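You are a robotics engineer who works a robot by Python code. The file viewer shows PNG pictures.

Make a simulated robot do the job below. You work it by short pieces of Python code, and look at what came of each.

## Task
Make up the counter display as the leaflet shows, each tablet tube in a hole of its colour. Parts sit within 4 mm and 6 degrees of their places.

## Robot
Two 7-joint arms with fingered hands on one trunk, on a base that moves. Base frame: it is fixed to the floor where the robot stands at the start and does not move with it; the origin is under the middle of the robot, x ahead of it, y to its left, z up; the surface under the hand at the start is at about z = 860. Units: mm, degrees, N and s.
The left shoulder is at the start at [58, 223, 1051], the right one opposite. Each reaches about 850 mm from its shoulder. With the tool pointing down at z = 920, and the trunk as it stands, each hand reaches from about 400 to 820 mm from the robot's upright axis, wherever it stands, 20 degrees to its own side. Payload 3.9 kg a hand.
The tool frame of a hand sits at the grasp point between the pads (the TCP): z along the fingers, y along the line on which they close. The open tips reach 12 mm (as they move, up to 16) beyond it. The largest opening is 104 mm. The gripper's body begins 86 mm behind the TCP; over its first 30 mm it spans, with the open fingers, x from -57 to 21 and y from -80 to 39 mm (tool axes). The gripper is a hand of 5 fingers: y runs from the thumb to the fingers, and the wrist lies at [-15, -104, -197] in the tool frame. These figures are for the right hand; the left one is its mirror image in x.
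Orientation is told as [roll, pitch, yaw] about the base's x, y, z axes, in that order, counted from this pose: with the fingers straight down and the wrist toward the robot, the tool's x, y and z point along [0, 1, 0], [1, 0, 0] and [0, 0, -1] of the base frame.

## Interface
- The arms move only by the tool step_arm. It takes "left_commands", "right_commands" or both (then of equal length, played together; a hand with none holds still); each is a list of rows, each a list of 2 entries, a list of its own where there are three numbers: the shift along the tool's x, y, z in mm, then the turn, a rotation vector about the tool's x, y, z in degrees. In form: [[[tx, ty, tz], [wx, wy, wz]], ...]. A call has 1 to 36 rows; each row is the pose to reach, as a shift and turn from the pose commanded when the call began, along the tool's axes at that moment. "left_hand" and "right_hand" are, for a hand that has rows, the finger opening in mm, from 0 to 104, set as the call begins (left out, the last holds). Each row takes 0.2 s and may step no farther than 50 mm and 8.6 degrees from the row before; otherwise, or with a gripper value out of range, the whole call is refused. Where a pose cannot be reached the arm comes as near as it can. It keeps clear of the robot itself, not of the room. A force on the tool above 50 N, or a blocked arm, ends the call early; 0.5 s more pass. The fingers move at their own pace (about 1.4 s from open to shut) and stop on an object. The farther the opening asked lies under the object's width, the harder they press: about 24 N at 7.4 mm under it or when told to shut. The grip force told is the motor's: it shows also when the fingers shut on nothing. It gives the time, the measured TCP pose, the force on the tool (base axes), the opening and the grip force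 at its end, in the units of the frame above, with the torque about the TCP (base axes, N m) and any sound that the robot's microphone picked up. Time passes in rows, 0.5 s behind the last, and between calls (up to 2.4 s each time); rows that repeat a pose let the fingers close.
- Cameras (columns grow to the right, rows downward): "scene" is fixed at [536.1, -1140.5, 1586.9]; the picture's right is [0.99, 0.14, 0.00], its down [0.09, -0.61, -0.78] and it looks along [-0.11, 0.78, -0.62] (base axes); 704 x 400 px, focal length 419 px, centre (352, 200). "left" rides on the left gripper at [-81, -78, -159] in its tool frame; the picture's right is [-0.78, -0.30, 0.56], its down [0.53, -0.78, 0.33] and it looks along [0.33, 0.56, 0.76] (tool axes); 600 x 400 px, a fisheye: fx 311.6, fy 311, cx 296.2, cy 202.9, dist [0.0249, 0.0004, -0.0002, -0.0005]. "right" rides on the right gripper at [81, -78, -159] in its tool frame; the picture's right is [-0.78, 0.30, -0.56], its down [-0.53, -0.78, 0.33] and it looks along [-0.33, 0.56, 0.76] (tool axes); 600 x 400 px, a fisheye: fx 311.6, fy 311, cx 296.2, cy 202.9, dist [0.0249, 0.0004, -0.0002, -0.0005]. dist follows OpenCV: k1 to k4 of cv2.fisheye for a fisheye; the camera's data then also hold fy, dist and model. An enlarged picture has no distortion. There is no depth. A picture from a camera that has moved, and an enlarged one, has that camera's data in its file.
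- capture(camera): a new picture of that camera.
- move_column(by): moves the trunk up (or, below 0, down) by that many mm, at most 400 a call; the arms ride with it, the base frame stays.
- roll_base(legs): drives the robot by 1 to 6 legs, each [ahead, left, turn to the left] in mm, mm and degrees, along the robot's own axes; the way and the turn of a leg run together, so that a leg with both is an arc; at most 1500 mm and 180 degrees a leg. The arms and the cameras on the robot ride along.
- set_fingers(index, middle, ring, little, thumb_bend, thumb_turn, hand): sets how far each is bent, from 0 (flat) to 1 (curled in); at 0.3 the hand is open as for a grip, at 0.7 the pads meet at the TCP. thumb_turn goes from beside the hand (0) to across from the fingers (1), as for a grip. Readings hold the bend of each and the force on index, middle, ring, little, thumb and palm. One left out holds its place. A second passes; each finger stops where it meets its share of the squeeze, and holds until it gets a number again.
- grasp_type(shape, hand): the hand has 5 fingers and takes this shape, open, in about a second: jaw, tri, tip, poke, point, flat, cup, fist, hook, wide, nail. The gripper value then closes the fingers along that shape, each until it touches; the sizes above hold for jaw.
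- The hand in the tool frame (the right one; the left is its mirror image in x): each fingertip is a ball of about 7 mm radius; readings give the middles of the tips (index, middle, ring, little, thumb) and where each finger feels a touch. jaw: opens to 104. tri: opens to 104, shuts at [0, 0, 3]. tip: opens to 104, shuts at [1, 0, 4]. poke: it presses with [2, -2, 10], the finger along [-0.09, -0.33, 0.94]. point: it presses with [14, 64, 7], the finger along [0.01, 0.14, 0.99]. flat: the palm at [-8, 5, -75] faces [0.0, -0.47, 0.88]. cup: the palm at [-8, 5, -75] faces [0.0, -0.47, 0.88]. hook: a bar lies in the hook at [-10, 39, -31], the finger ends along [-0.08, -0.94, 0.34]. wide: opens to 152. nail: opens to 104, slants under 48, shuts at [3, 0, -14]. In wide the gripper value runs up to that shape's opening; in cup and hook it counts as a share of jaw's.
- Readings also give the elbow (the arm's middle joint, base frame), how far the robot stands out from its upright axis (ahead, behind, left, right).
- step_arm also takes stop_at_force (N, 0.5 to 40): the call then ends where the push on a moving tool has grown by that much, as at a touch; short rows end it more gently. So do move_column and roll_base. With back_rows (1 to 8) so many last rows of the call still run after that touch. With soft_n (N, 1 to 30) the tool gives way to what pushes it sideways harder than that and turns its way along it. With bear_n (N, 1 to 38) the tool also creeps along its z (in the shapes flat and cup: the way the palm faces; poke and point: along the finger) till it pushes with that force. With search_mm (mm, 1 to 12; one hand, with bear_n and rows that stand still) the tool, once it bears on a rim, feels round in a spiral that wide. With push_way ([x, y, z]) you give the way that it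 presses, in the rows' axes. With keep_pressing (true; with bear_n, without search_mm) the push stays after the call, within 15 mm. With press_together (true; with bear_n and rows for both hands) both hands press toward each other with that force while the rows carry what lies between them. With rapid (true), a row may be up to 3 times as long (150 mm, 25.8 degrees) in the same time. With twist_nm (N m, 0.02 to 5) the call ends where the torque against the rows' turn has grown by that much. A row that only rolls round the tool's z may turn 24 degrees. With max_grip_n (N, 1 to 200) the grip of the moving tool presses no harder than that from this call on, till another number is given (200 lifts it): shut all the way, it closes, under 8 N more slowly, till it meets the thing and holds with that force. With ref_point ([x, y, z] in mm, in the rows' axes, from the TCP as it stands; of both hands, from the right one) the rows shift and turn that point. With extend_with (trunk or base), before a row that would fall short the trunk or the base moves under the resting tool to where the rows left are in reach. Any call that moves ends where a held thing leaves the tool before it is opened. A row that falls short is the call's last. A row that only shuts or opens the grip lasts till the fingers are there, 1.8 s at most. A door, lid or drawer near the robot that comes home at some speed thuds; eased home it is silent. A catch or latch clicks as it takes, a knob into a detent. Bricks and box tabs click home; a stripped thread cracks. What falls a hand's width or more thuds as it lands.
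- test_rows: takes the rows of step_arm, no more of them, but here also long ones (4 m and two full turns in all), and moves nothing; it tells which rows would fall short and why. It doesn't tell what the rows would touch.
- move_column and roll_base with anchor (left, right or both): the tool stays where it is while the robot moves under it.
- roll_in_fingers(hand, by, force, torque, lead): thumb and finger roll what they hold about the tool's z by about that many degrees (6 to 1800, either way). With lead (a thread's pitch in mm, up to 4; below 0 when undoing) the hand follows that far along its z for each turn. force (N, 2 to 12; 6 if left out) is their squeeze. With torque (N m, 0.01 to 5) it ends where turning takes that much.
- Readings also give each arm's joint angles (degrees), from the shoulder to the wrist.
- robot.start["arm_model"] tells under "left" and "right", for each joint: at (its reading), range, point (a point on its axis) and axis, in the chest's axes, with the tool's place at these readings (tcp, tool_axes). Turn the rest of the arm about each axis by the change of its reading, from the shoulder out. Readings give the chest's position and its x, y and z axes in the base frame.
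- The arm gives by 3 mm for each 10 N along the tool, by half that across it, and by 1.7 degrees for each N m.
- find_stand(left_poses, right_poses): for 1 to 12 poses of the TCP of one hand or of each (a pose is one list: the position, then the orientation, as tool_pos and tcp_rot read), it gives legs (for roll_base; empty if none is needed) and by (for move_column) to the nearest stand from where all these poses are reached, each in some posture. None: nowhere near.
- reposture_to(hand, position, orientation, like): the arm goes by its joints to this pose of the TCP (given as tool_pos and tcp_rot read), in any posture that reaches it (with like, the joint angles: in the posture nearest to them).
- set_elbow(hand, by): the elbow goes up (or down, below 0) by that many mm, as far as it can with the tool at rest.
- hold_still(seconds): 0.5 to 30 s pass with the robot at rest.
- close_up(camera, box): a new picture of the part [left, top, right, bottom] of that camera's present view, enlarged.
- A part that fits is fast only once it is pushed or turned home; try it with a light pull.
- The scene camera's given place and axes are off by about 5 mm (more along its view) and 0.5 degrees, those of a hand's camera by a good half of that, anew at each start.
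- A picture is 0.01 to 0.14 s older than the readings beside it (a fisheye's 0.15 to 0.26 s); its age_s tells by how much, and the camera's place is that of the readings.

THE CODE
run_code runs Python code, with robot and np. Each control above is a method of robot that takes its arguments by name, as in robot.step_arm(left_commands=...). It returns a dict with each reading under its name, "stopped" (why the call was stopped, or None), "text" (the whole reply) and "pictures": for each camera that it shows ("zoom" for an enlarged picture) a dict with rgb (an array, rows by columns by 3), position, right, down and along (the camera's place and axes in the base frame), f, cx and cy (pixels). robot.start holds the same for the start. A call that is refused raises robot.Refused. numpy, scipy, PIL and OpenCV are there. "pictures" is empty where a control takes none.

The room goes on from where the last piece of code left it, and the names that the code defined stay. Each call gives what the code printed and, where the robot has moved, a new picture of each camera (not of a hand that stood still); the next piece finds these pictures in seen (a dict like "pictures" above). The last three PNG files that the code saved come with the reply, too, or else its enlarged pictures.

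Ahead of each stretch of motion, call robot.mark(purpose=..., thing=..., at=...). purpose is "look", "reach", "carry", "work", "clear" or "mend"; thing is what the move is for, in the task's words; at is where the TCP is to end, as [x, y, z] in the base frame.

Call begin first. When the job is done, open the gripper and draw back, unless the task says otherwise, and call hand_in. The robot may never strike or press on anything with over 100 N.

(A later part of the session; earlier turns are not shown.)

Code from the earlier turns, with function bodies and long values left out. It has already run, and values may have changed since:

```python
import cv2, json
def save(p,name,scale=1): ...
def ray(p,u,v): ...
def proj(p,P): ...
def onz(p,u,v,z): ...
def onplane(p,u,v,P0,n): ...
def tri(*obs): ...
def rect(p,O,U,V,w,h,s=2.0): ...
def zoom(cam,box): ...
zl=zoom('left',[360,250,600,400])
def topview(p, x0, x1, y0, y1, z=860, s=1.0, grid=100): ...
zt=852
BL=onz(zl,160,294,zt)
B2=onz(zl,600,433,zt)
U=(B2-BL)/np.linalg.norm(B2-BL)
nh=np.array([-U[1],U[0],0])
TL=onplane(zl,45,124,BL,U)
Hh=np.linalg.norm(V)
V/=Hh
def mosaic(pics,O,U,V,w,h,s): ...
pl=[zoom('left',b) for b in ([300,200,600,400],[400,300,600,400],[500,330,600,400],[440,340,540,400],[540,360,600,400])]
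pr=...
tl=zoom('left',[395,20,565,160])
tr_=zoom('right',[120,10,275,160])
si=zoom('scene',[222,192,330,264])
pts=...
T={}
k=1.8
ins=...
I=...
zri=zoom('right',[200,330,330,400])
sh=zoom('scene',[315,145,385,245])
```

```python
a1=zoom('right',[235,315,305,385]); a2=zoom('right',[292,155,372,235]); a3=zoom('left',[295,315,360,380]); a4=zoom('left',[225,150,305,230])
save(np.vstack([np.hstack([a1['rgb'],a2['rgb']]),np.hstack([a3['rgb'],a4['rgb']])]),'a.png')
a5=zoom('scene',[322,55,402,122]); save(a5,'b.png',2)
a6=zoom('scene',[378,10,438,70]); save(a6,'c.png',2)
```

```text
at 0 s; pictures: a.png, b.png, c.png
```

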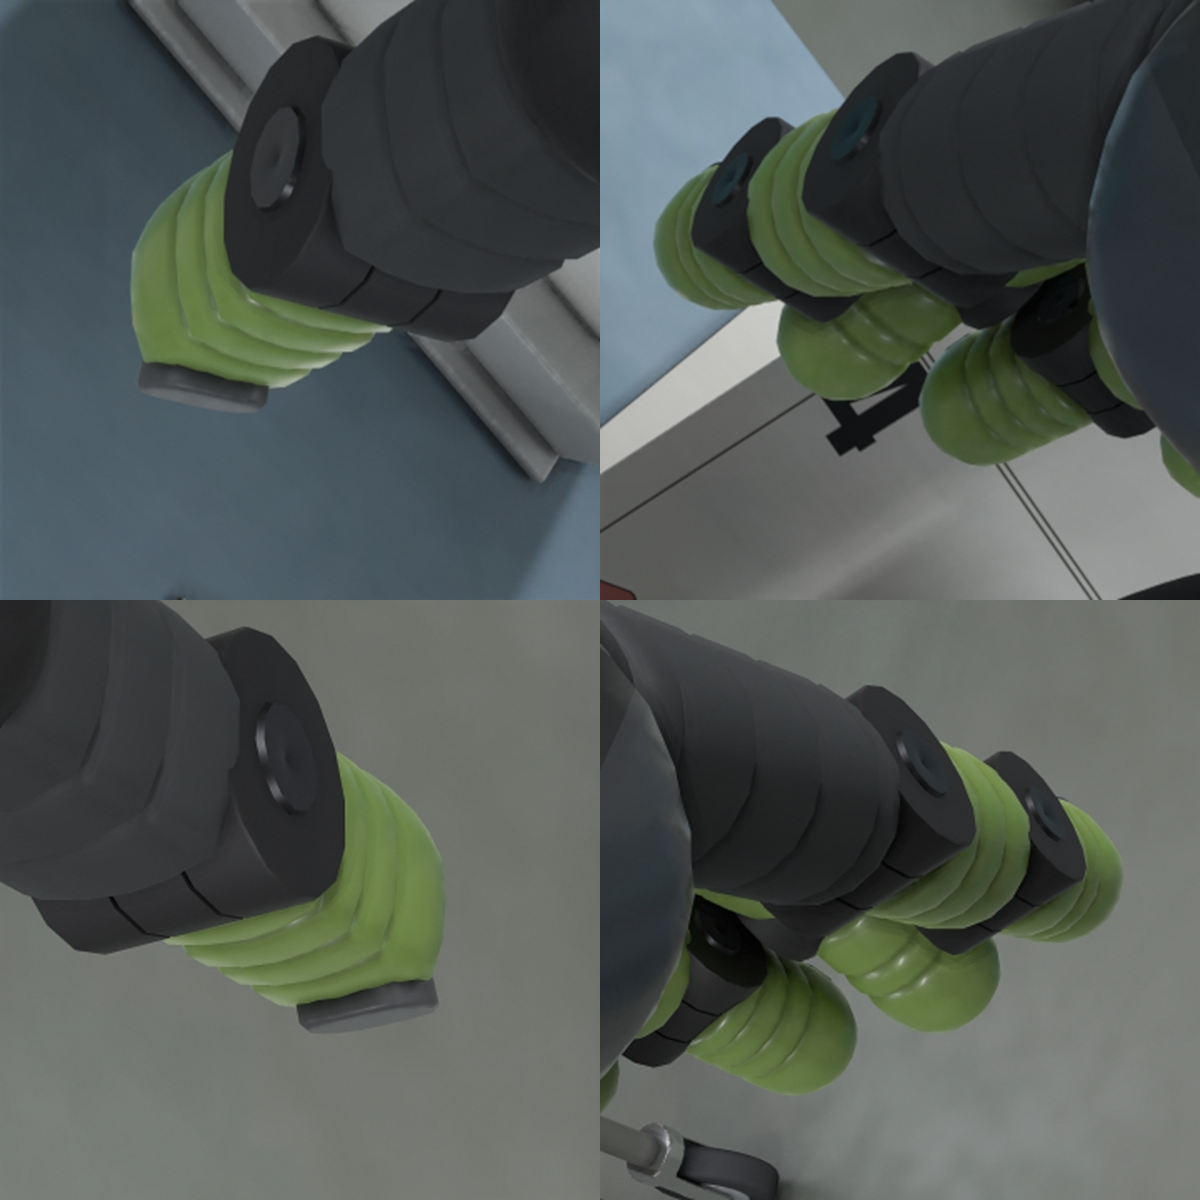

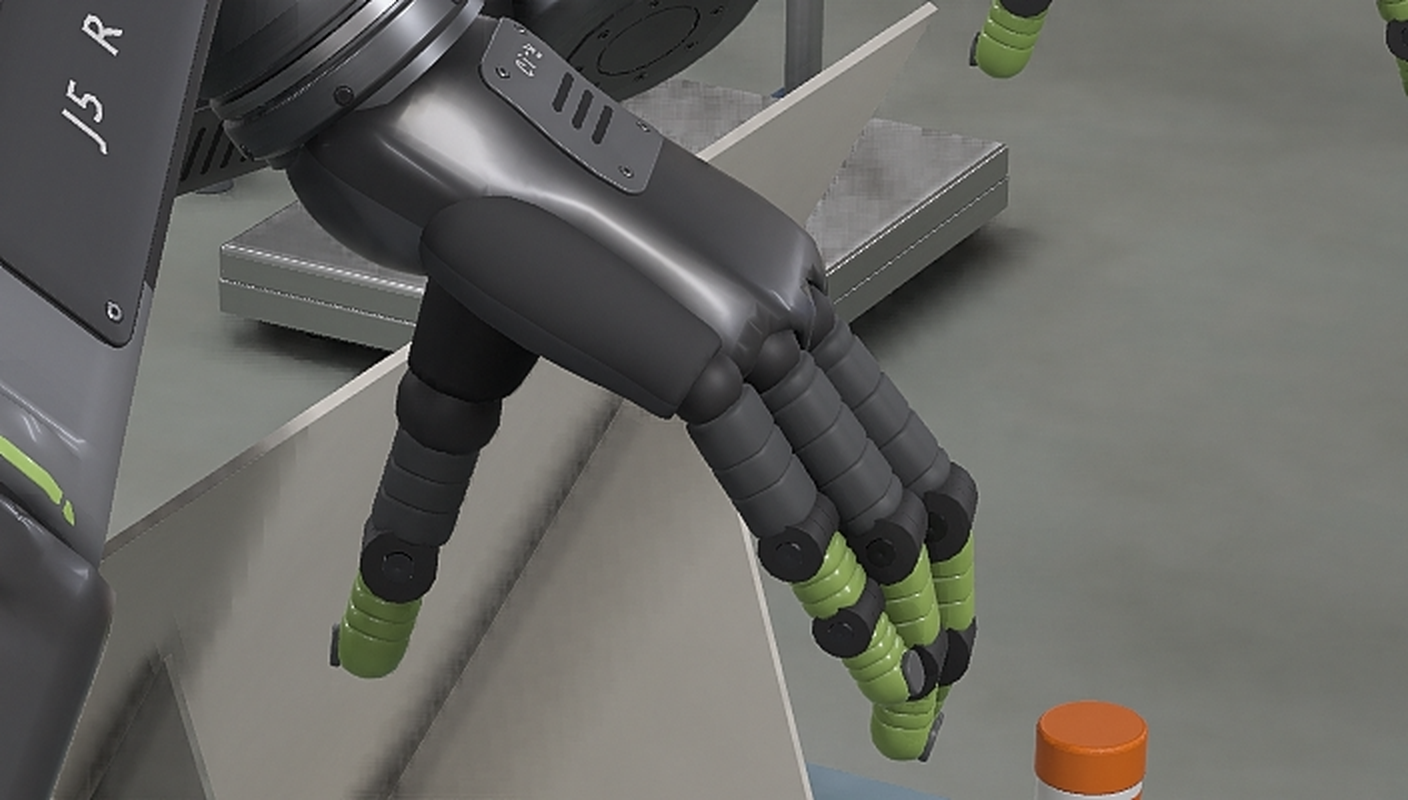

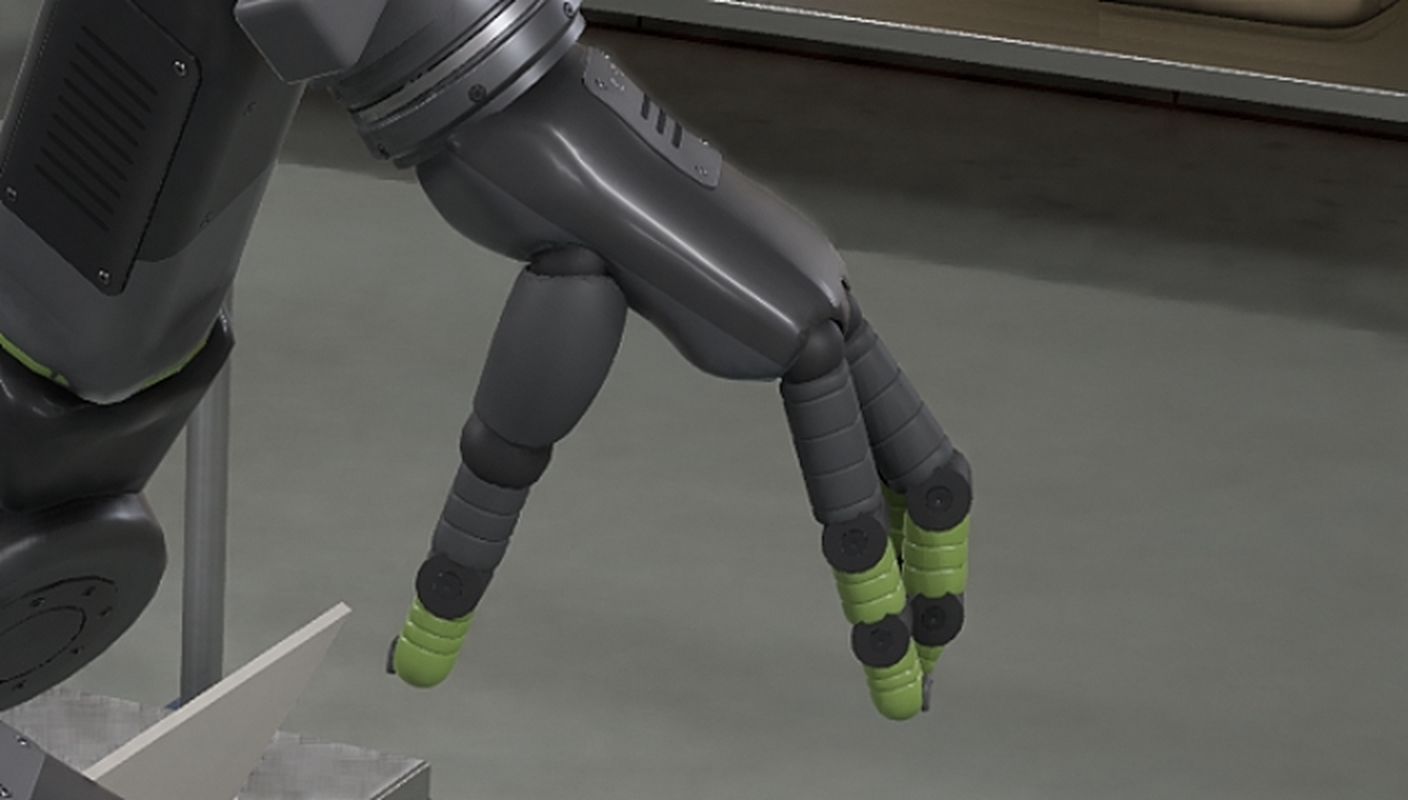

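```python
from scipy.spatial.transform import Rotation as Rot
R0=np.array([[0,1,0],[1,0,0],[0,0,-1]],float).T
def rpy2R(r): return Rot.from_euler('xyz',r,degrees=True).as_matrix()@R0
def R2rpy(R): return Rot.from_matrix(R@R0.T).as_euler('xyz',degrees=True)
AM=robot.start['arm_model']
def fk(h,q,cp,ca):
    m=AM[h]; R=np.eye(3); t=np.zeros(3); pts=[]; axs=[]
    for i in range(7):
        p=np.array(m['point'][i]); a=np.array(m['axis'][i]); a=a/np.linalg.norm(a)
        pts.append(R@p+t); axs.append(R@a)
        Ri=Rot.from_rotvec(a*np.radians(q[i]-m['at'][i])).as_matrix()
        t=R@(p-Ri@p)+t; R=R@Ri
    C=np.array(ca).T; cp=np.array(cp)
    return C@(R@np.array(m['tcp'])+t)+cp, C@R@np.array(m['tool_axes']).T, np.array([C@p+cp for p in pts]), np.array([C@a for a in axs])
s=robot.start
for h in('left','right'):
    p,R,pts,axs=fk(h,s[h+'_joint angles'],s['chest position'],s['chest axes']); print(h,p,R2rpy(R)); print(pts); print('in tool',(pts[4:]-p)@R, axs[6]@R*100)
t=robot.test_rows(right_commands=[[[0,0,-60],[0,0,0]],[[-100,50,100],[0,0,30]]]); print(t)
print(robot.find_stand(left_poses=[[221,-330,880,-20,0,-5]],right_poses=[[221,-470,880,20,0,-5]]))
th=np.radians(-21.6); nT=np.array([np.cos(th),np.sin(th),0]); lT=np.array([-np.sin(th),np.cos(th),0]); ez=np.array([0,0,1.])
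def AB(p): p=np.asarray(p,float); return np.stack([p@nT,p@lT,p[...,2]],-1)
def XY(a,b,z): return a*nT+b*lT+z*ez
def tview(p,a0,a1,b0,b1,z=858,s=1.0,grid=100):
    im=rect(p,XY(a1,b1,z),-lT,-nT,b1-b0,a1-a0,s).copy()
    for x in range(int(np.ceil(a0/grid)*grid),int(a1)+1,grid):
        v=int((a1-x)*s); cv2.line(im,(0,v),(im.shape[1],v),(255,255,0),1); cv2.putText(im,f'a{x}',(2,v-2),0,0.4,(255,255,0),1)
    for y in range(int(np.ceil(b0/grid)*grid),int(b1)+1,grid):
        u=int((b1-y)*s); cv2.line(im,(u,0),(u,im.shape[0]),(255,255,0),1); cv2.putText(im,f'b{y}',(u+2,12),0,0.4,(255,255,0),1)
    return im
zz=zoom('scene',[100,90,520,400])
save(tview(zz,100,800,-700,450,z=853,s=1.25),'a.png')
```

```text
left [ 512.2  246.9 1106.5] [-0. -0. -0.]
[[  57.4  154.1 1051. ]
 [  57.4  223.6 1051. ]
 [ 130.1  289.8 1053.7]
 [ 307.9  434.2 1075.2]
 [ 350.8  386.9 1150.6]
 [ 407.7  262.  1303.6]
 [ 440.9  262.  1259.8]]
in tool [[ 139.9 -161.5  -44.2]
 [  15.  -104.5 -197.2]
 [  15.   -71.3 -153.4]] [ -0.  -60.2 -79.9]
right [ 406.  -154.8 1111.1] [ 0. -0. -0.]
[[  57.4 -153.  1051. ]
 [  57.4 -222.5 1050.9]
 [ 122.7 -289.9 1080.1]
 [ 282.6 -434.2 1161.4]
 [ 298.9 -353.7 1216.2]
 [ 301.4 -169.8 1308.3]
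 [ 334.6 -169.8 1264.5]]
in tool [[-198.9 -106.9 -105.3]
 [ -15.  -104.4 -197.2]
 [ -15.   -71.3 -153.4]] [ 0.  60.2 79.9]
{'stopped': None, 'text': 'every row is in reach\nright fingertips at the last pose, as now bent (base frame): [[510.0, -279.0, 1007.0], [503.0, -295.0, 1006.0], [494.0, -309.0, 1010.0], [485.0, -321.0, 1029.0], [406.0, -226.0, 1008.0]]', 'every row is in reach': '', 'right fingertips at the last pose, as now bent (base frame)': [[510.0, -279.0, 1007.0], [503.0, -295.0, 1006.0], [494.0, -309.0, 1010.0], [485.0, -321.0, 1029.0], [406.0, -226.0, 1008.0]], 'pictures': {}}
{'stopped': None, 'text': 'legs: [[-75.0, -75.0, 0.0]]\nby: 0.0', 'legs': [[-75.0, -75.0, 0.0]], 'by': 0.0, 'pictures': {}}
at 0 s; pictures: scene, a.png
```

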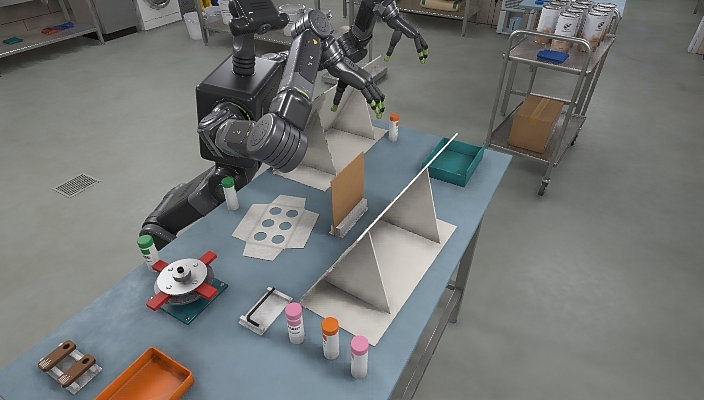

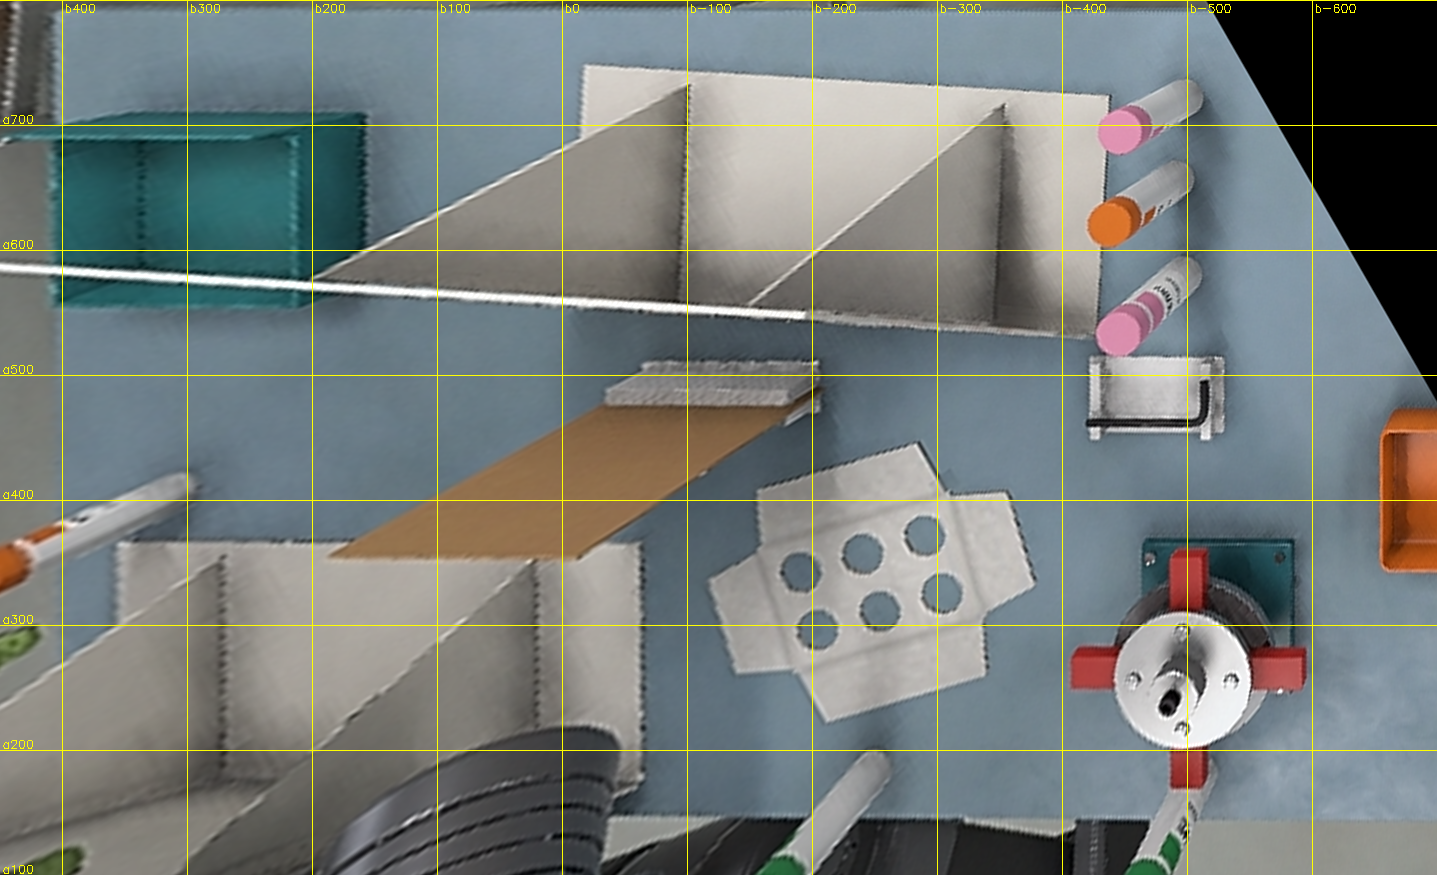

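```python
ST=dict(robot.start)
def upd(r):
    for k,v in r.items():
        if k not in('pictures','text'): ST[k]=v
    return r
def show(r,keys=('tool_pos','tcp_rot','wrist_force','width','joint angles','elbow')):
    print('stopped:',r.get('stopped'),'t',r.get('time'))
    for h in('left','right'):
        print(h,{k:r.get(h+'_'+k) for k in keys})
    print('base',r.get('robot x, y, heading'),'chest',r.get('chest position'),'travel',r.get('trunk travel left (down, up)'), r.get('sound',''))
def leg_to(a,b,head):
    x,y,h=ST['robot x, y, heading']; d=XY(a,b,0)[:2]-np.array([x,y]); dth=head-h
    m=np.radians(h+dth/2); k=np.sinc(np.radians(dth)/2/np.pi)
    return [float((d[0]*np.cos(m)+d[1]*np.sin(m))/k),float((-d[0]*np.sin(m)+d[1]*np.cos(m))/k),float(dth)]
robot.mark(purpose='reach',thing='insert card',at=[221,-354,960])
r=upd(robot.move_column(by=100)); print(r['text'])
if not r['stopped'] and r['left_tool_pos'][2]>1180 and r['right_tool_pos'][2]>1180:
    lg=leg_to(-190,-50,-21.6); print(lg)
    r=upd(robot.roll_base(legs=[lg])); print(r['text'])
```

```text
time: 1.9
left_tool_pos: [515.5, 246.9, 1203.6]
left_tcp_rot: [-0.1, 0.2, -0.1]
left_wrist_force: [0.5, 0.0, -0.3]
left_ft_torque: [0.02, -0.01, 0.04]
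left_width: 103.7
left_finger_force: 0.1
left_shape: jaw
left_bend: [0.3, 0.3, 0.3, 0.3, 0.3, 0.97]
left_finger forces: [0.0, 0.0, 0.0, 0.1, 0.1, 0.0]
left_fingertips: [[-5.9, 58.3, 3.3], [11.2, 59.6, 4.5], [28.0, 60.2, -0.1], [42.4, 57.3, -18.7], [-0.3, -58.8, 2.0]]
left_joint angles: [91.0, 37.3, -37.7, 94.6, 59.2, -115.0, 36.2]
left_elbow: [291.7, 414.1, 1167.2]
right_tool_pos: [409.2, -156.3, 1209.2]
right_tcp_rot: [-0.1, 0.2, -0.1]
right_wrist_force: [0.4, -0.4, 0.0]
right_ft_torque: [-0.01, 0.0, -0.03]
right_width: 103.6
right_finger_force: 0.0
right_shape: jaw
right_bend: [0.3, 0.3, 0.3, 0.3, 0.3, 0.97]
right_finger forces: [0.0, 0.1, 0.1, 0.1, 0.0, 0.0]
right_fingertips: [[5.9, 57.7, 2.8], [-10.9, 58.7, 3.6], [-28.1, 58.7, -0.4], [-43.4, 57.1, -18.7], [0.6, -58.5, 1.9]]
right_joint angles: [106.3, 39.0, -54.6, 114.1, 80.6, -115.2, 67.4]
right_elbow: [277.9, -416.9, 1234.0]
trunk travel left (down, up): [-275.0, 116.0]
robot x, y, heading: [0.4, 1.0, 0.2]
stands out: [592.0, 380.0, 493.0, 493.0]
chest position: [-14.2, 0.2, 1161.3]
chest axes: [[0.9987, 0.0, -0.0516], [0.0, 1.0, -0.0003], [0.0516, 0.0003, 0.9987]]
[-197.42299519926078, -14.312859016378404, -21.8]
time: 4.0
left_tool_pos: [373.3, 61.5, 1206.5]
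left_tcp_rot: [-0.1, 0.1, -21.7]
left_wrist_force: [0.1, 0.0, -0.4]
left_ft_torque: [0.03, -0.02, 0.01]
left_width: 103.7
left_finger_force: 0.0
left_shape: jaw
left_bend: [0.3, 0.3, 0.3, 0.3, 0.3, 0.97]
left_finger forces: [0.0, 0.0, 0.1, 0.1, 0.1, 0.1]
left_fingertips: [[-5.9, 58.3, 3.3], [11.2, 59.6, 4.5], [28.0, 60.2, -0.1], [42.4, 57.3, -18.7], [-0.3, -58.8, 2.0]]
left_joint angles: [91.1, 37.4, -37.7, 94.7, 59.2, -115.1, 36.2]
left_elbow: [228.5, 296.5, 1168.2]
right_tool_pos: [126.0, -272.5, 1210.3]
right_tcp_rot: [0.0, 0.0, -21.8]
right_wrist_force: [-0.2, -0.6, -0.4]
right_ft_torque: [-0.02, 0.02, 0.0]
right_width: 103.8
right_finger_force: 0.3
right_shape: jaw
right_bend: [0.3, 0.3, 0.3, 0.3, 0.3, 0.97]
right_finger forces: [0.1, 0.0, 0.0, 0.0, 0.0, 0.1]
right_fingertips: [[5.9, 57.7, 2.8], [-10.9, 58.7, 3.6], [-28.1, 58.7, -0.4], [-43.4, 57.1, -18.7], [0.6, -58.5, 1.9]]
right_joint angles: [106.5, 39.0, -54.6, 114.2, 80.7, -115.3, 67.5]
right_elbow: [-90.5, -467.9, 1233.9]
trunk travel left (down, up): [-276.0, 116.0]
robot x, y, heading: [-193.8, 21.4, -21.9]
stands out: [589.0, 381.0, 493.0, 493.0]
chest position: [-209.3, 29.1, 1160.8]
chest axes: [[0.928, -0.3693, -0.05], [0.3698, 0.9291, 0.0], [0.0464, -0.0184, 0.9988]]
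at 4 s; pictures: scene, right, left
```

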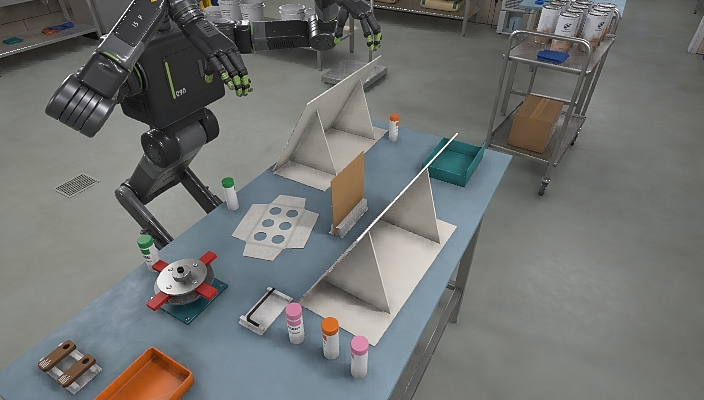

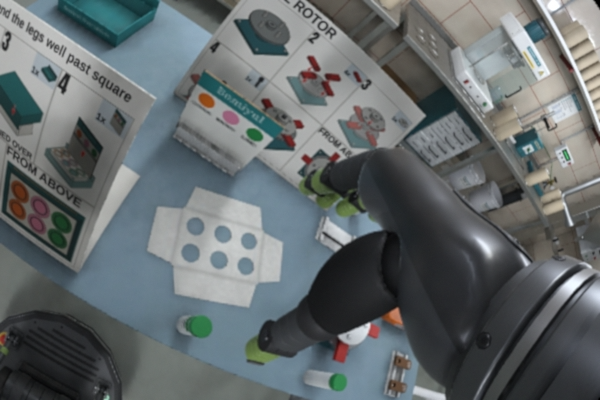

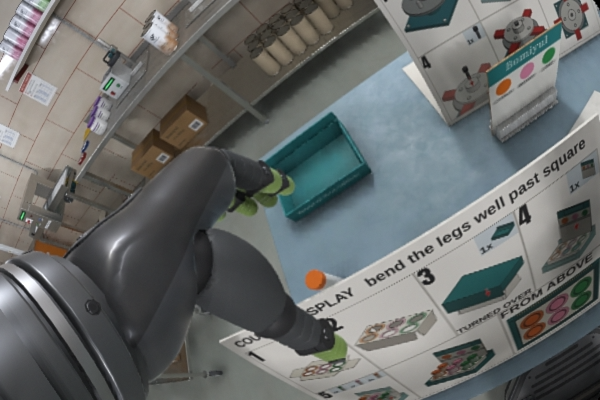

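```python
pl=[zoom('left',b) for b in ([220,130,600,400],[330,250,470,400],[420,240,540,400],[410,320,510,400],[490,250,600,360],[345,290,445,360])]
save(mosaic(pl,TL,U,V,440,Hh,3),'a.png')
ri=zoom('right',[140,175,295,320]); save(ri,'b.png',2)
rh=zoom('right',[165,60,295,185]); save(rh,'c.png',1.6)
lh=zoom('left',[470,15,580,150])
rl=zoom('right',[0,150,110,270]); 
rg1=zoom('right',[165,297,225,357]); rg2=zoom('right',[297,355,357,400]); lo1=zoom('left',[295,255,345,305]); ltr=zoom('left',[255,105,380,225])
S1=dict(seen)
```

```text
at 4 s; pictures: a.png, b.png, c.png
```

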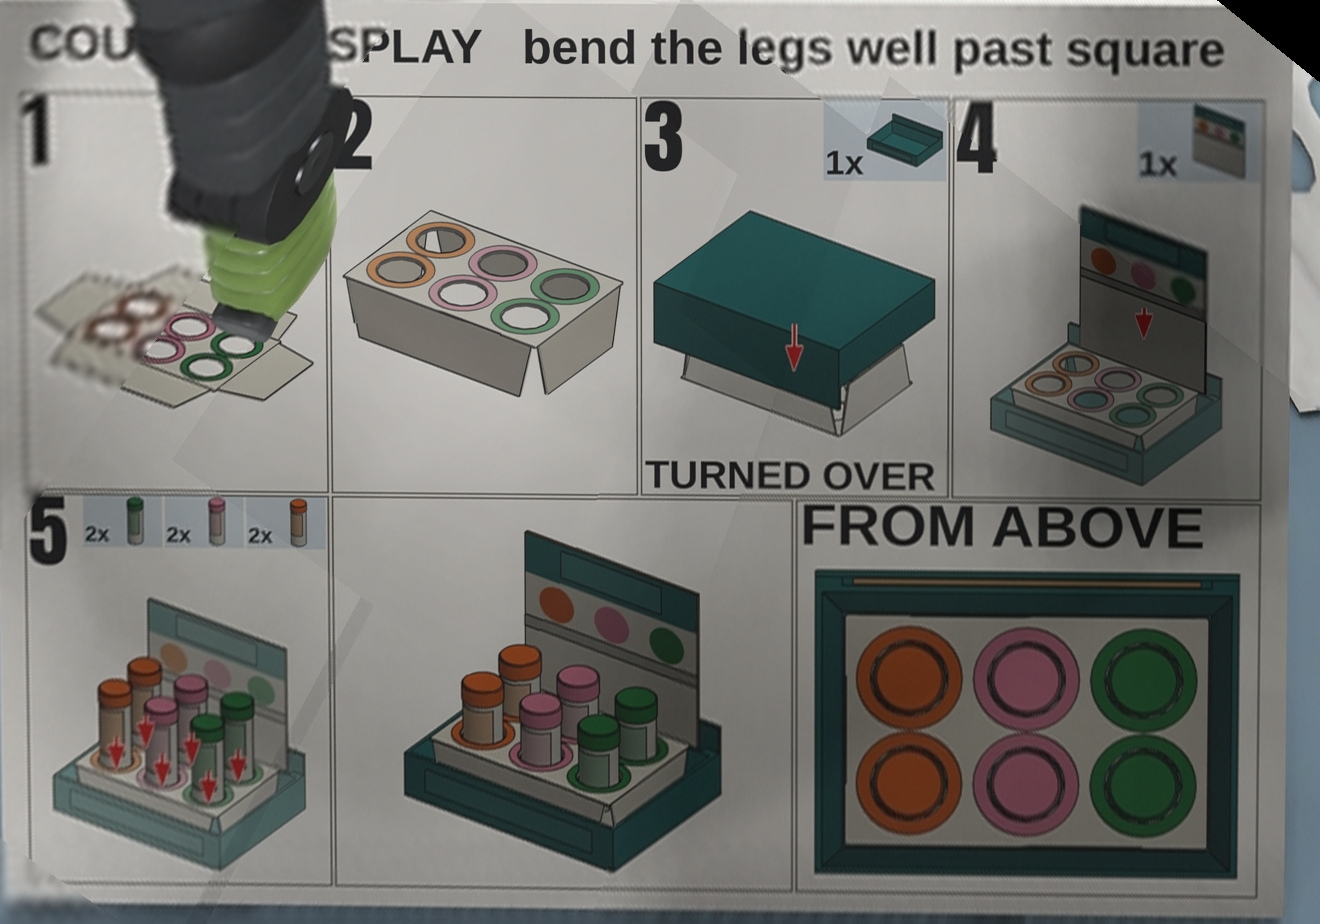

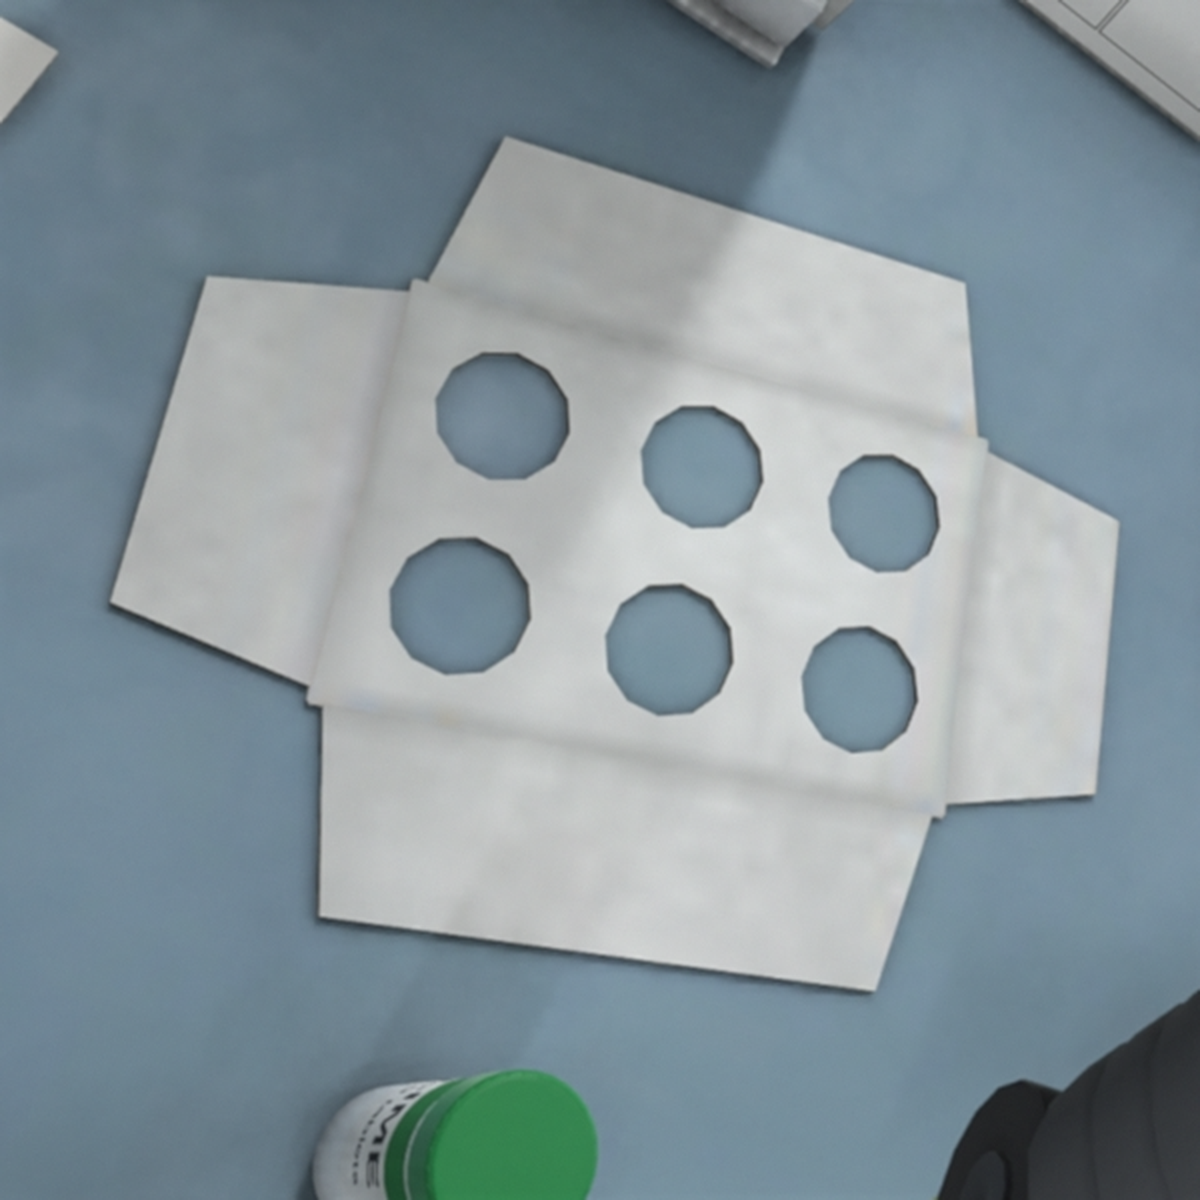

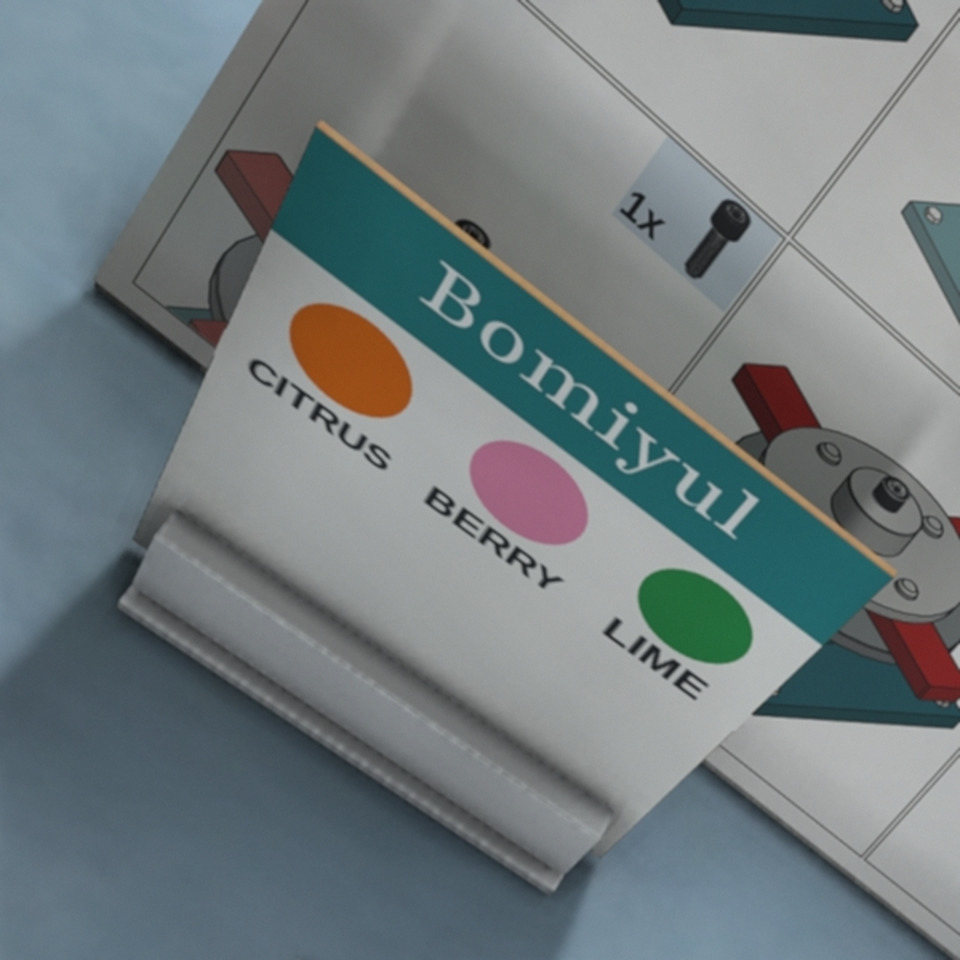

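```python
insr={'a':(207,276),'b':(207,276),'e':(505,137),'f':(965,283),'h':(1119,521),'i':(1094,793),'k':(875,990),'l':(319,916),'d':(412,280),'g':(988,440),'j':(945,817),'m':(308,702),
'h1':(460,605),'h2':(502,416),'h3':(669,649),'h4':(702,467),'h5':(859,689),'h6':(884,513)}
insr['a']=(110,602)
for n in insr:
    X,res=tri((ri,insr[n][0]/2,insr[n][1]/2),(si,ins[n][0]/1.8,ins[n][1]/1.8)); print(n,X,res, onz(ri,insr[n][0]/2,insr[n][1]/2,860))
print('e',tri((ri,505/2,137/2),(zri,393/1.5,584/1.5)),'f',tri((ri,965/2,283/2),(zri,855/1.5,824/1.5)),'d',tri((ri,412/2,280/2),(zri,235/1.5,812/1.5)))
print('header TL',tri((rh,320/1.6,123/1.6),(sh,808/2,50/2)),'TR',tri((rh,895/1.6,573/1.6),(sh,551/2,291/2)),'BR',tri((rh,600/1.6,856/1.6),(sh,577/2,728/2)))
save(np.vstack([np.hstack([lh['rgb'],ltr['rgb']]),np.hstack([rg1['rgb'],rg2['rgb']])]),'a.png')
sg1=zoom('scene',[200,170,270,215]); sg2=zoom('scene',[115,230,185,275]); so1=zoom('scene',[360,105,430,150]); s3=zoom('scene',[260,297,400,382])
save(np.vstack([np.hstack([sg1['rgb'],sg2['rgb']]),np.hstack([so1['rgb'],s3['rgb']])]),'b.png')
```

```text
a [ 195.5 -225.5  852.6] [2. 2.] [ 195.6 -223.8  860. ]
b [ 273.7 -232.8  854.2] [2.7 2.7] [ 274.1 -230.9  860. ]
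e [ 326.4 -296.5  855.7] [2.6 2.6] [ 326.9 -294.5  860. ]
f [ 314.6 -431.3  857.2] [1.8 1.8] [ 315.1 -429.2  860. ]
h [ 251.4 -483.9  857.5] [1. 1.] [ 251.5 -482.   860. ]
i [ 173.3 -476.7  856.3] [0.6 0.6] [ 173.2 -474.2  860. ]
k [ 120.3 -413.4  855.1] [0.4 0.4] [ 120.4 -410.9  860. ]
l [ 131.9 -278.6  852.7] [1.2 1.2] [ 132.3 -276.5  860. ]
d [ 282.8 -278.9  854.2] [2.5 2.5] [ 283.  -276.7  860. ]
g [ 268.9 -440.4  856.8] [1.3 1.3] [ 268.9 -438.2  860. ]
j [ 164.  -430.9  856.1] [0.4 0.4] [ 163.7 -428.7  860. ]
m [ 178.  -269.5  853.2] [1.6 1.6] [ 178.2 -267.5  860. ]
h1 [ 203.9 -300.4  853.9] [1.8 1.8] [ 204.1 -298.1  860. ]
h2 [ 252.  -304.8  854.4] [2.1 2.1] [ 252.1 -302.5  860. ]
h3 [ 199.3 -352.8  854.5] [1.4 1.4] [ 199.4 -350.3  860. ]
h4 [ 247.4 -357.3  855.1] [1.7 1.7] [ 247.4 -354.8  860. ]
h5 [ 194.6 -405.1  855.2] [1.2 1.2] [ 194.6 -402.4  860. ]
h6 [ 242.8 -409.6  855.9] [1.4 1.4] [ 242.8 -407.1  860. ]
e (array([ 327.5, -294.3,  857.9]), array([0.7, 0.7])) f (array([ 315.8, -429.9,  856.6]), array([1.1, 1.1])) d (array([ 284. , -277.1,  857. ]), array([0.2, 0.2]))
header TL (array([ 435.5, -236.3, 1029.3]), array([4.4, 4.4])) TR (array([ 379. , -380.4, 1030.4]), array([2.8, 2.8])) BR (array([ 381.8, -380.8,  860.6]), array([2.4, 2.4]))
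at 4 s; pictures: a.png, b.png
```

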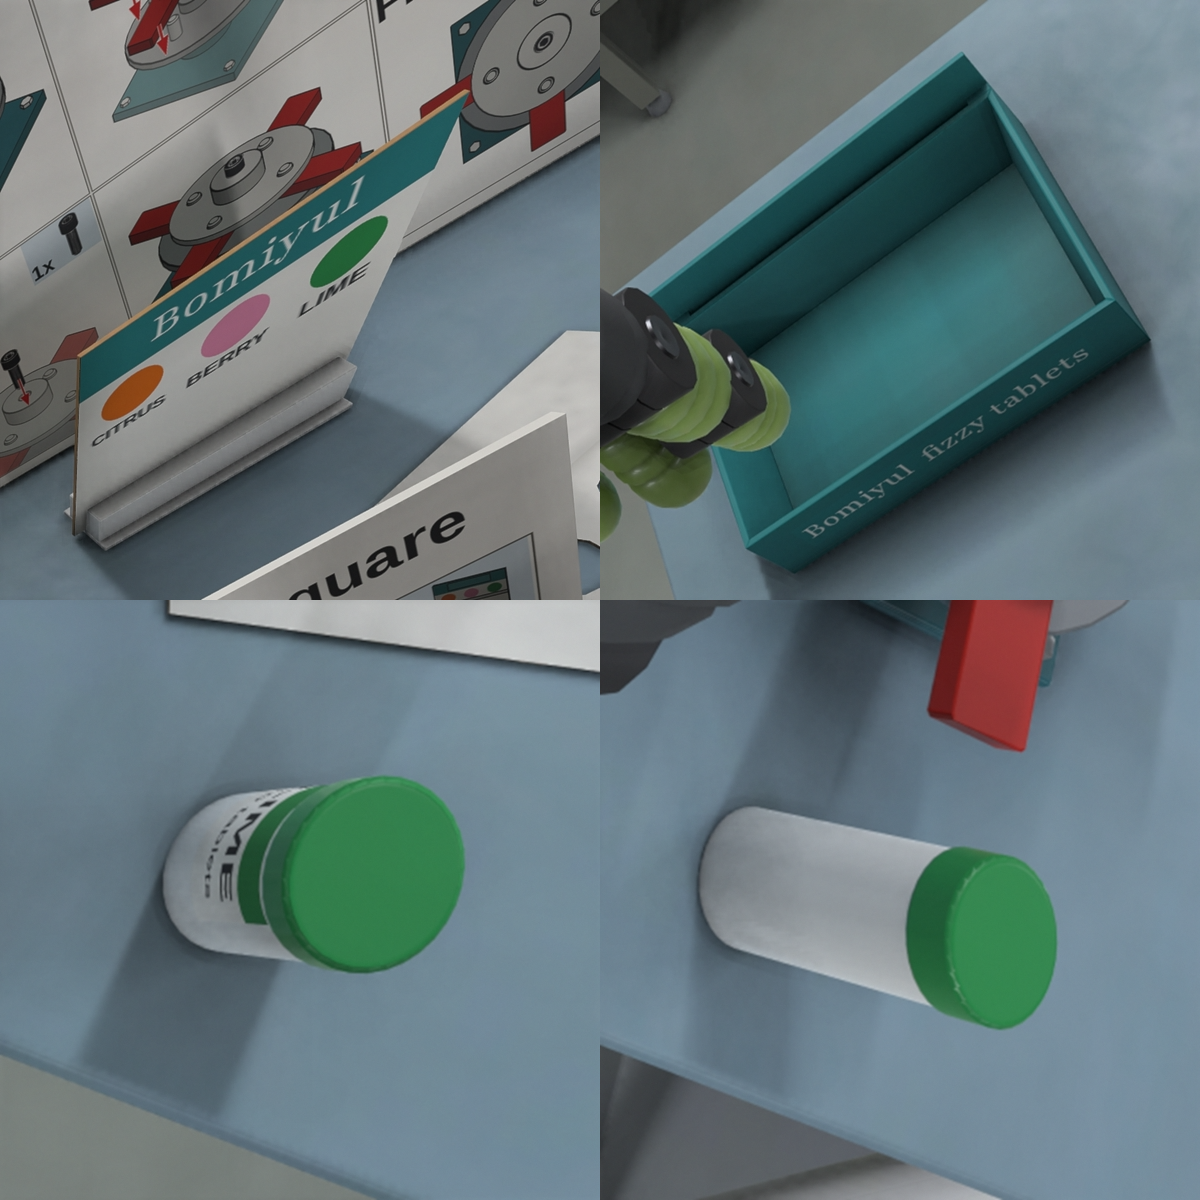

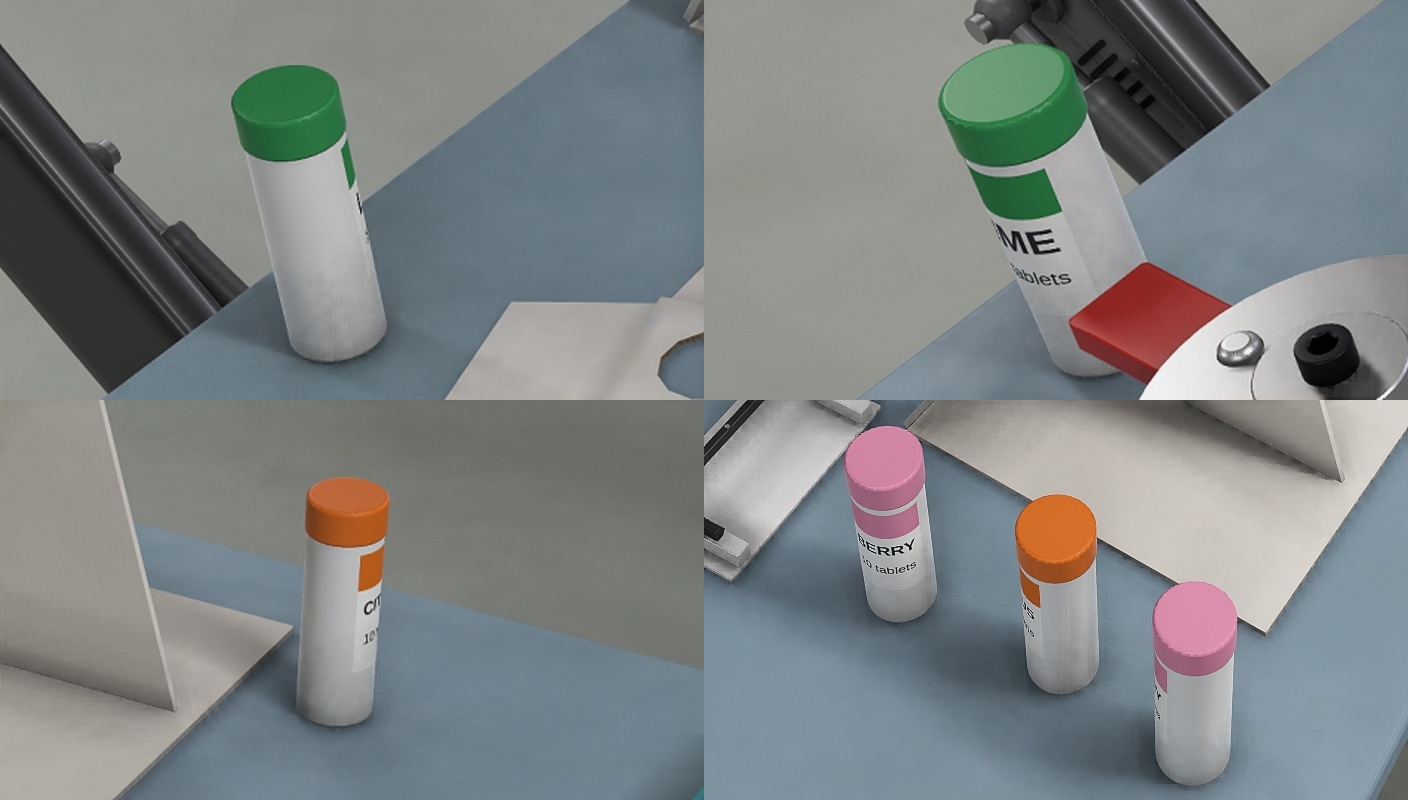

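```python
from scipy.spatial.transform import Slerp
CMD={}
def meas(h): return np.array(ST[h+'_tool_pos'],float), rpy2R(ST[h+'_tcp_rot'])
def sync(h=None):
    for k in ([h] if h else ['left','right']): CMD[k]=meas(k)
sync()
def ang(R1,R2): return np.degrees(np.linalg.norm(Rot.from_matrix(R1.T@R2).as_rotvec()))
def path(p0,R0_,wps,step=30,dang=6,n=None,ease=True):
    P=[np.array(p0,float)]+[np.array(w[0],float) for w in wps]; Rs=[R0_]+[w[1] for w in wps]
    c=[0]
    for i in range(1,len(P)): c.append(c[-1]+max(np.linalg.norm(P[i]-P[i-1])/step,ang(Rs[i-1],Rs[i])/dang,1e-3))
    c=np.array(c); 
    if n is None: n=max(1,int(np.ceil(c[-1]*(1.3 if ease else 1))))
    t=np.arange(1,n+1)/n
    if ease: t=0.5*t+0.5*(3*t*t-2*t**3)
    t=np.clip(t*c[-1],0,c[-1]); sl=Slerp(c,Rot.from_matrix(Rs))
    return [(np.array([np.interp(x,c,np.array(P)[:,k]) for k in range(3)]),sl(x).as_matrix()) for x in t]
def rows(h,poses):
    p0,R=CMD[h]
    return [[(R.T@(p-p0)).round(3).tolist(),np.degrees(Rot.from_matrix(R.T@Q).as_rotvec()).round(3).tolist()] for p,Q in poses]
def play(left=None,right=None,test=False,**kw):
    a={}
    n=max(len(x) for x in (left,right) if x)
    if left: left=list(left)+[left[-1]]*(n-len(left)); a['left_commands']=rows('left',left)
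    if right: right=list(right)+[right[-1]]*(n-len(right)); a['right_commands']=rows('right',right)
    if test: return robot.test_rows(**a)['text']
    r=upd(robot.step_arm(**a,**kw))
    for h,x in(('left',left),('right',right)):
        if x:
            if r['stopped'] or 'bear_n' in kw or 'soft_n' in kw: sync(h)
            else: CMD[h]=x[-1]
    return r
def P(h,wps,**kw): return path(*CMD[h],wps,**kw)
def tips(h):
    p,R=meas(h); return p+np.array(ST[h+'_fingertips'])@R.T
def brief(r,h):
    print('stopped:',r['stopped'],'| t',r['time'],'| pos',r[h+'_tool_pos'],'rot',r[h+'_tcp_rot'],'F',r[h+'_wrist_force'],'T',r[h+'_ft_torque'],'w',r[h+'_width'],'ff',r[h+'_finger forces'])
    extra=[l for l in r['text'].split('\n') if not any(l.startswith(x) for x in('time','left_','right_','trunk','robot x','stands','chest'))]
    if extra: print('   ',extra)
C0=np.array([223.4,-352.6,858]); yaw0=-5.1
wI=np.array([np.cos(np.radians(yaw0)),np.sin(np.radians(yaw0)),0]); uI=np.array([-wI[1],wI[0],0])
robot.mark(purpose='reach',thing='insert card, far leg',at=(C0+70*wI-26*uI+[0,0,10]).tolist())
r=upd(robot.grasp_type(shape='nail',hand='right')); print(r['right_fingertips'],r['right_bend'],r['right_width'])
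tgt=C0+45*wI-26*uI+[0,0,100]
ps=P('right',[(tgt,rpy2R([0,0,yaw0]))],step=35)
print(len(ps),play(right=ps,test=True))
r=play(right=ps,right_hand=44); print(r['text'])
```

```text
[[0.6, 58.7, 2.6], [-9.4, -3.7, -42.0], [-25.1, -7.2, -51.6], [-36.0, -9.5, -56.0], [0.6, -58.5, 1.9]] [0.31, 0.9, 0.93, 0.93, 0.33, 0.97] 97.5
12 every row is in reach
right fingertips at the last pose, as now bent (base frame): [[323.0, -387.0, 956.0], [262.0, -390.0, 1005.0], [256.0, -406.0, 1012.0], [254.0, -417.0, 1019.0], [206.0, -377.0, 956.0]]
time: 9.2
left_tool_pos: [374.2, 60.4, 1204.6]
left_tcp_rot: [-0.2, 0.2, -21.8]
left_wrist_force: [-0.5, 0.6, 0.1]
left_ft_torque: [-0.04, -0.02, 0.04]
left_width: 103.7
left_finger_force: 0.1
left_shape: jaw
left_bend: [0.3, 0.3, 0.3, 0.3, 0.3, 0.97]
left_finger forces: [0.0, 0.0, 0.1, 0.0, 0.1, 0.0]
left_fingertips: [[-5.9, 58.3, 3.3], [11.2, 59.6, 4.5], [28.0, 60.2, -0.1], [42.4, 57.3, -18.7], [-0.3, -58.8, 2.0]]
left_joint angles: [91.0, 37.4, -37.6, 94.8, 59.3, -115.1, 36.3]
left_elbow: [227.8, 301.0, 1166.0]
right_tool_pos: [266.4, -383.8, 959.2]
right_tcp_rot: [-0.1, 0.3, -5.1]
right_wrist_force: [-0.6, 0.6, 0.0]
right_ft_torque: [-0.01, -0.01, -0.03]
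right_width: 44.3
right_finger_force: 0.1
right_shape: nail
right_bend: [0.62, 0.93, 0.95, 0.96, 0.41, 1.0]
right_finger forces: [0.1, 0.0, 0.0, 0.0, 0.0, 0.1]
right_fingertips: [[0.8, 29.4, -14.3], [-9.2, -2.9, -47.4], [-25.5, -7.0, -54.8], [-38.0, -7.9, -62.4], [0.3, -29.5, -15.7]]
right_joint angles: [82.4, 47.3, -75.4, 94.1, 64.8, -65.3, 31.9]
right_elbow: [-122.5, -492.6, 1122.0]
right joints allow a turn about the tool's z of: [150.0, -110.0]
trunk travel left (down, up): [-276.0, 116.0]
robot x, y, heading: [-193.8, 21.3, -21.9]
stands out: [646.0, 380.0, 493.0, 525.0]
chest position: [-207.1, 26.6, 1161.0]
chest axes: [[0.9279, -0.3693, -0.0513], [0.3698, 0.9291, 0.0001], [0.0476, -0.0191, 0.9987]]
at 9 s; pictures: scene, right
```

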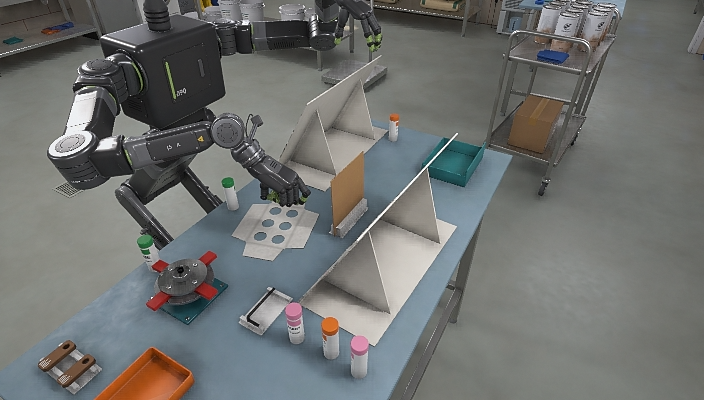

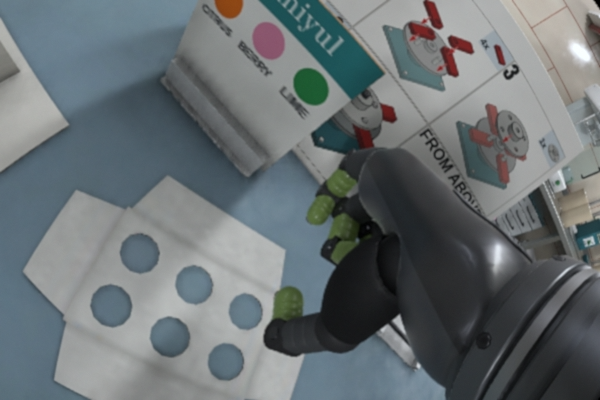

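```python
n1=zoom('scene',[250,155,330,215]); save(n1,'a.png',2)
n2=zoom('right',[295,160,375,240]); n3=zoom('right',[250,275,330,355]); save(np.hstack([n2['rgb'],n3['rgb']]),'b.png')
ri2=zoom('right',[20,170,300,400]); save(ri2,'c.png',2)
print(tips('right'))
```

```text
[[ 295.8 -385.6  973.3]
 [ 262.9 -392.6 1006.6]
 [ 257.5 -408.5 1014.1]
 [ 255.5 -420.9 1021.7]
 [ 237.1 -380.9  975.1]]
at 9 s; pictures: a.png, b.png, c.png
```

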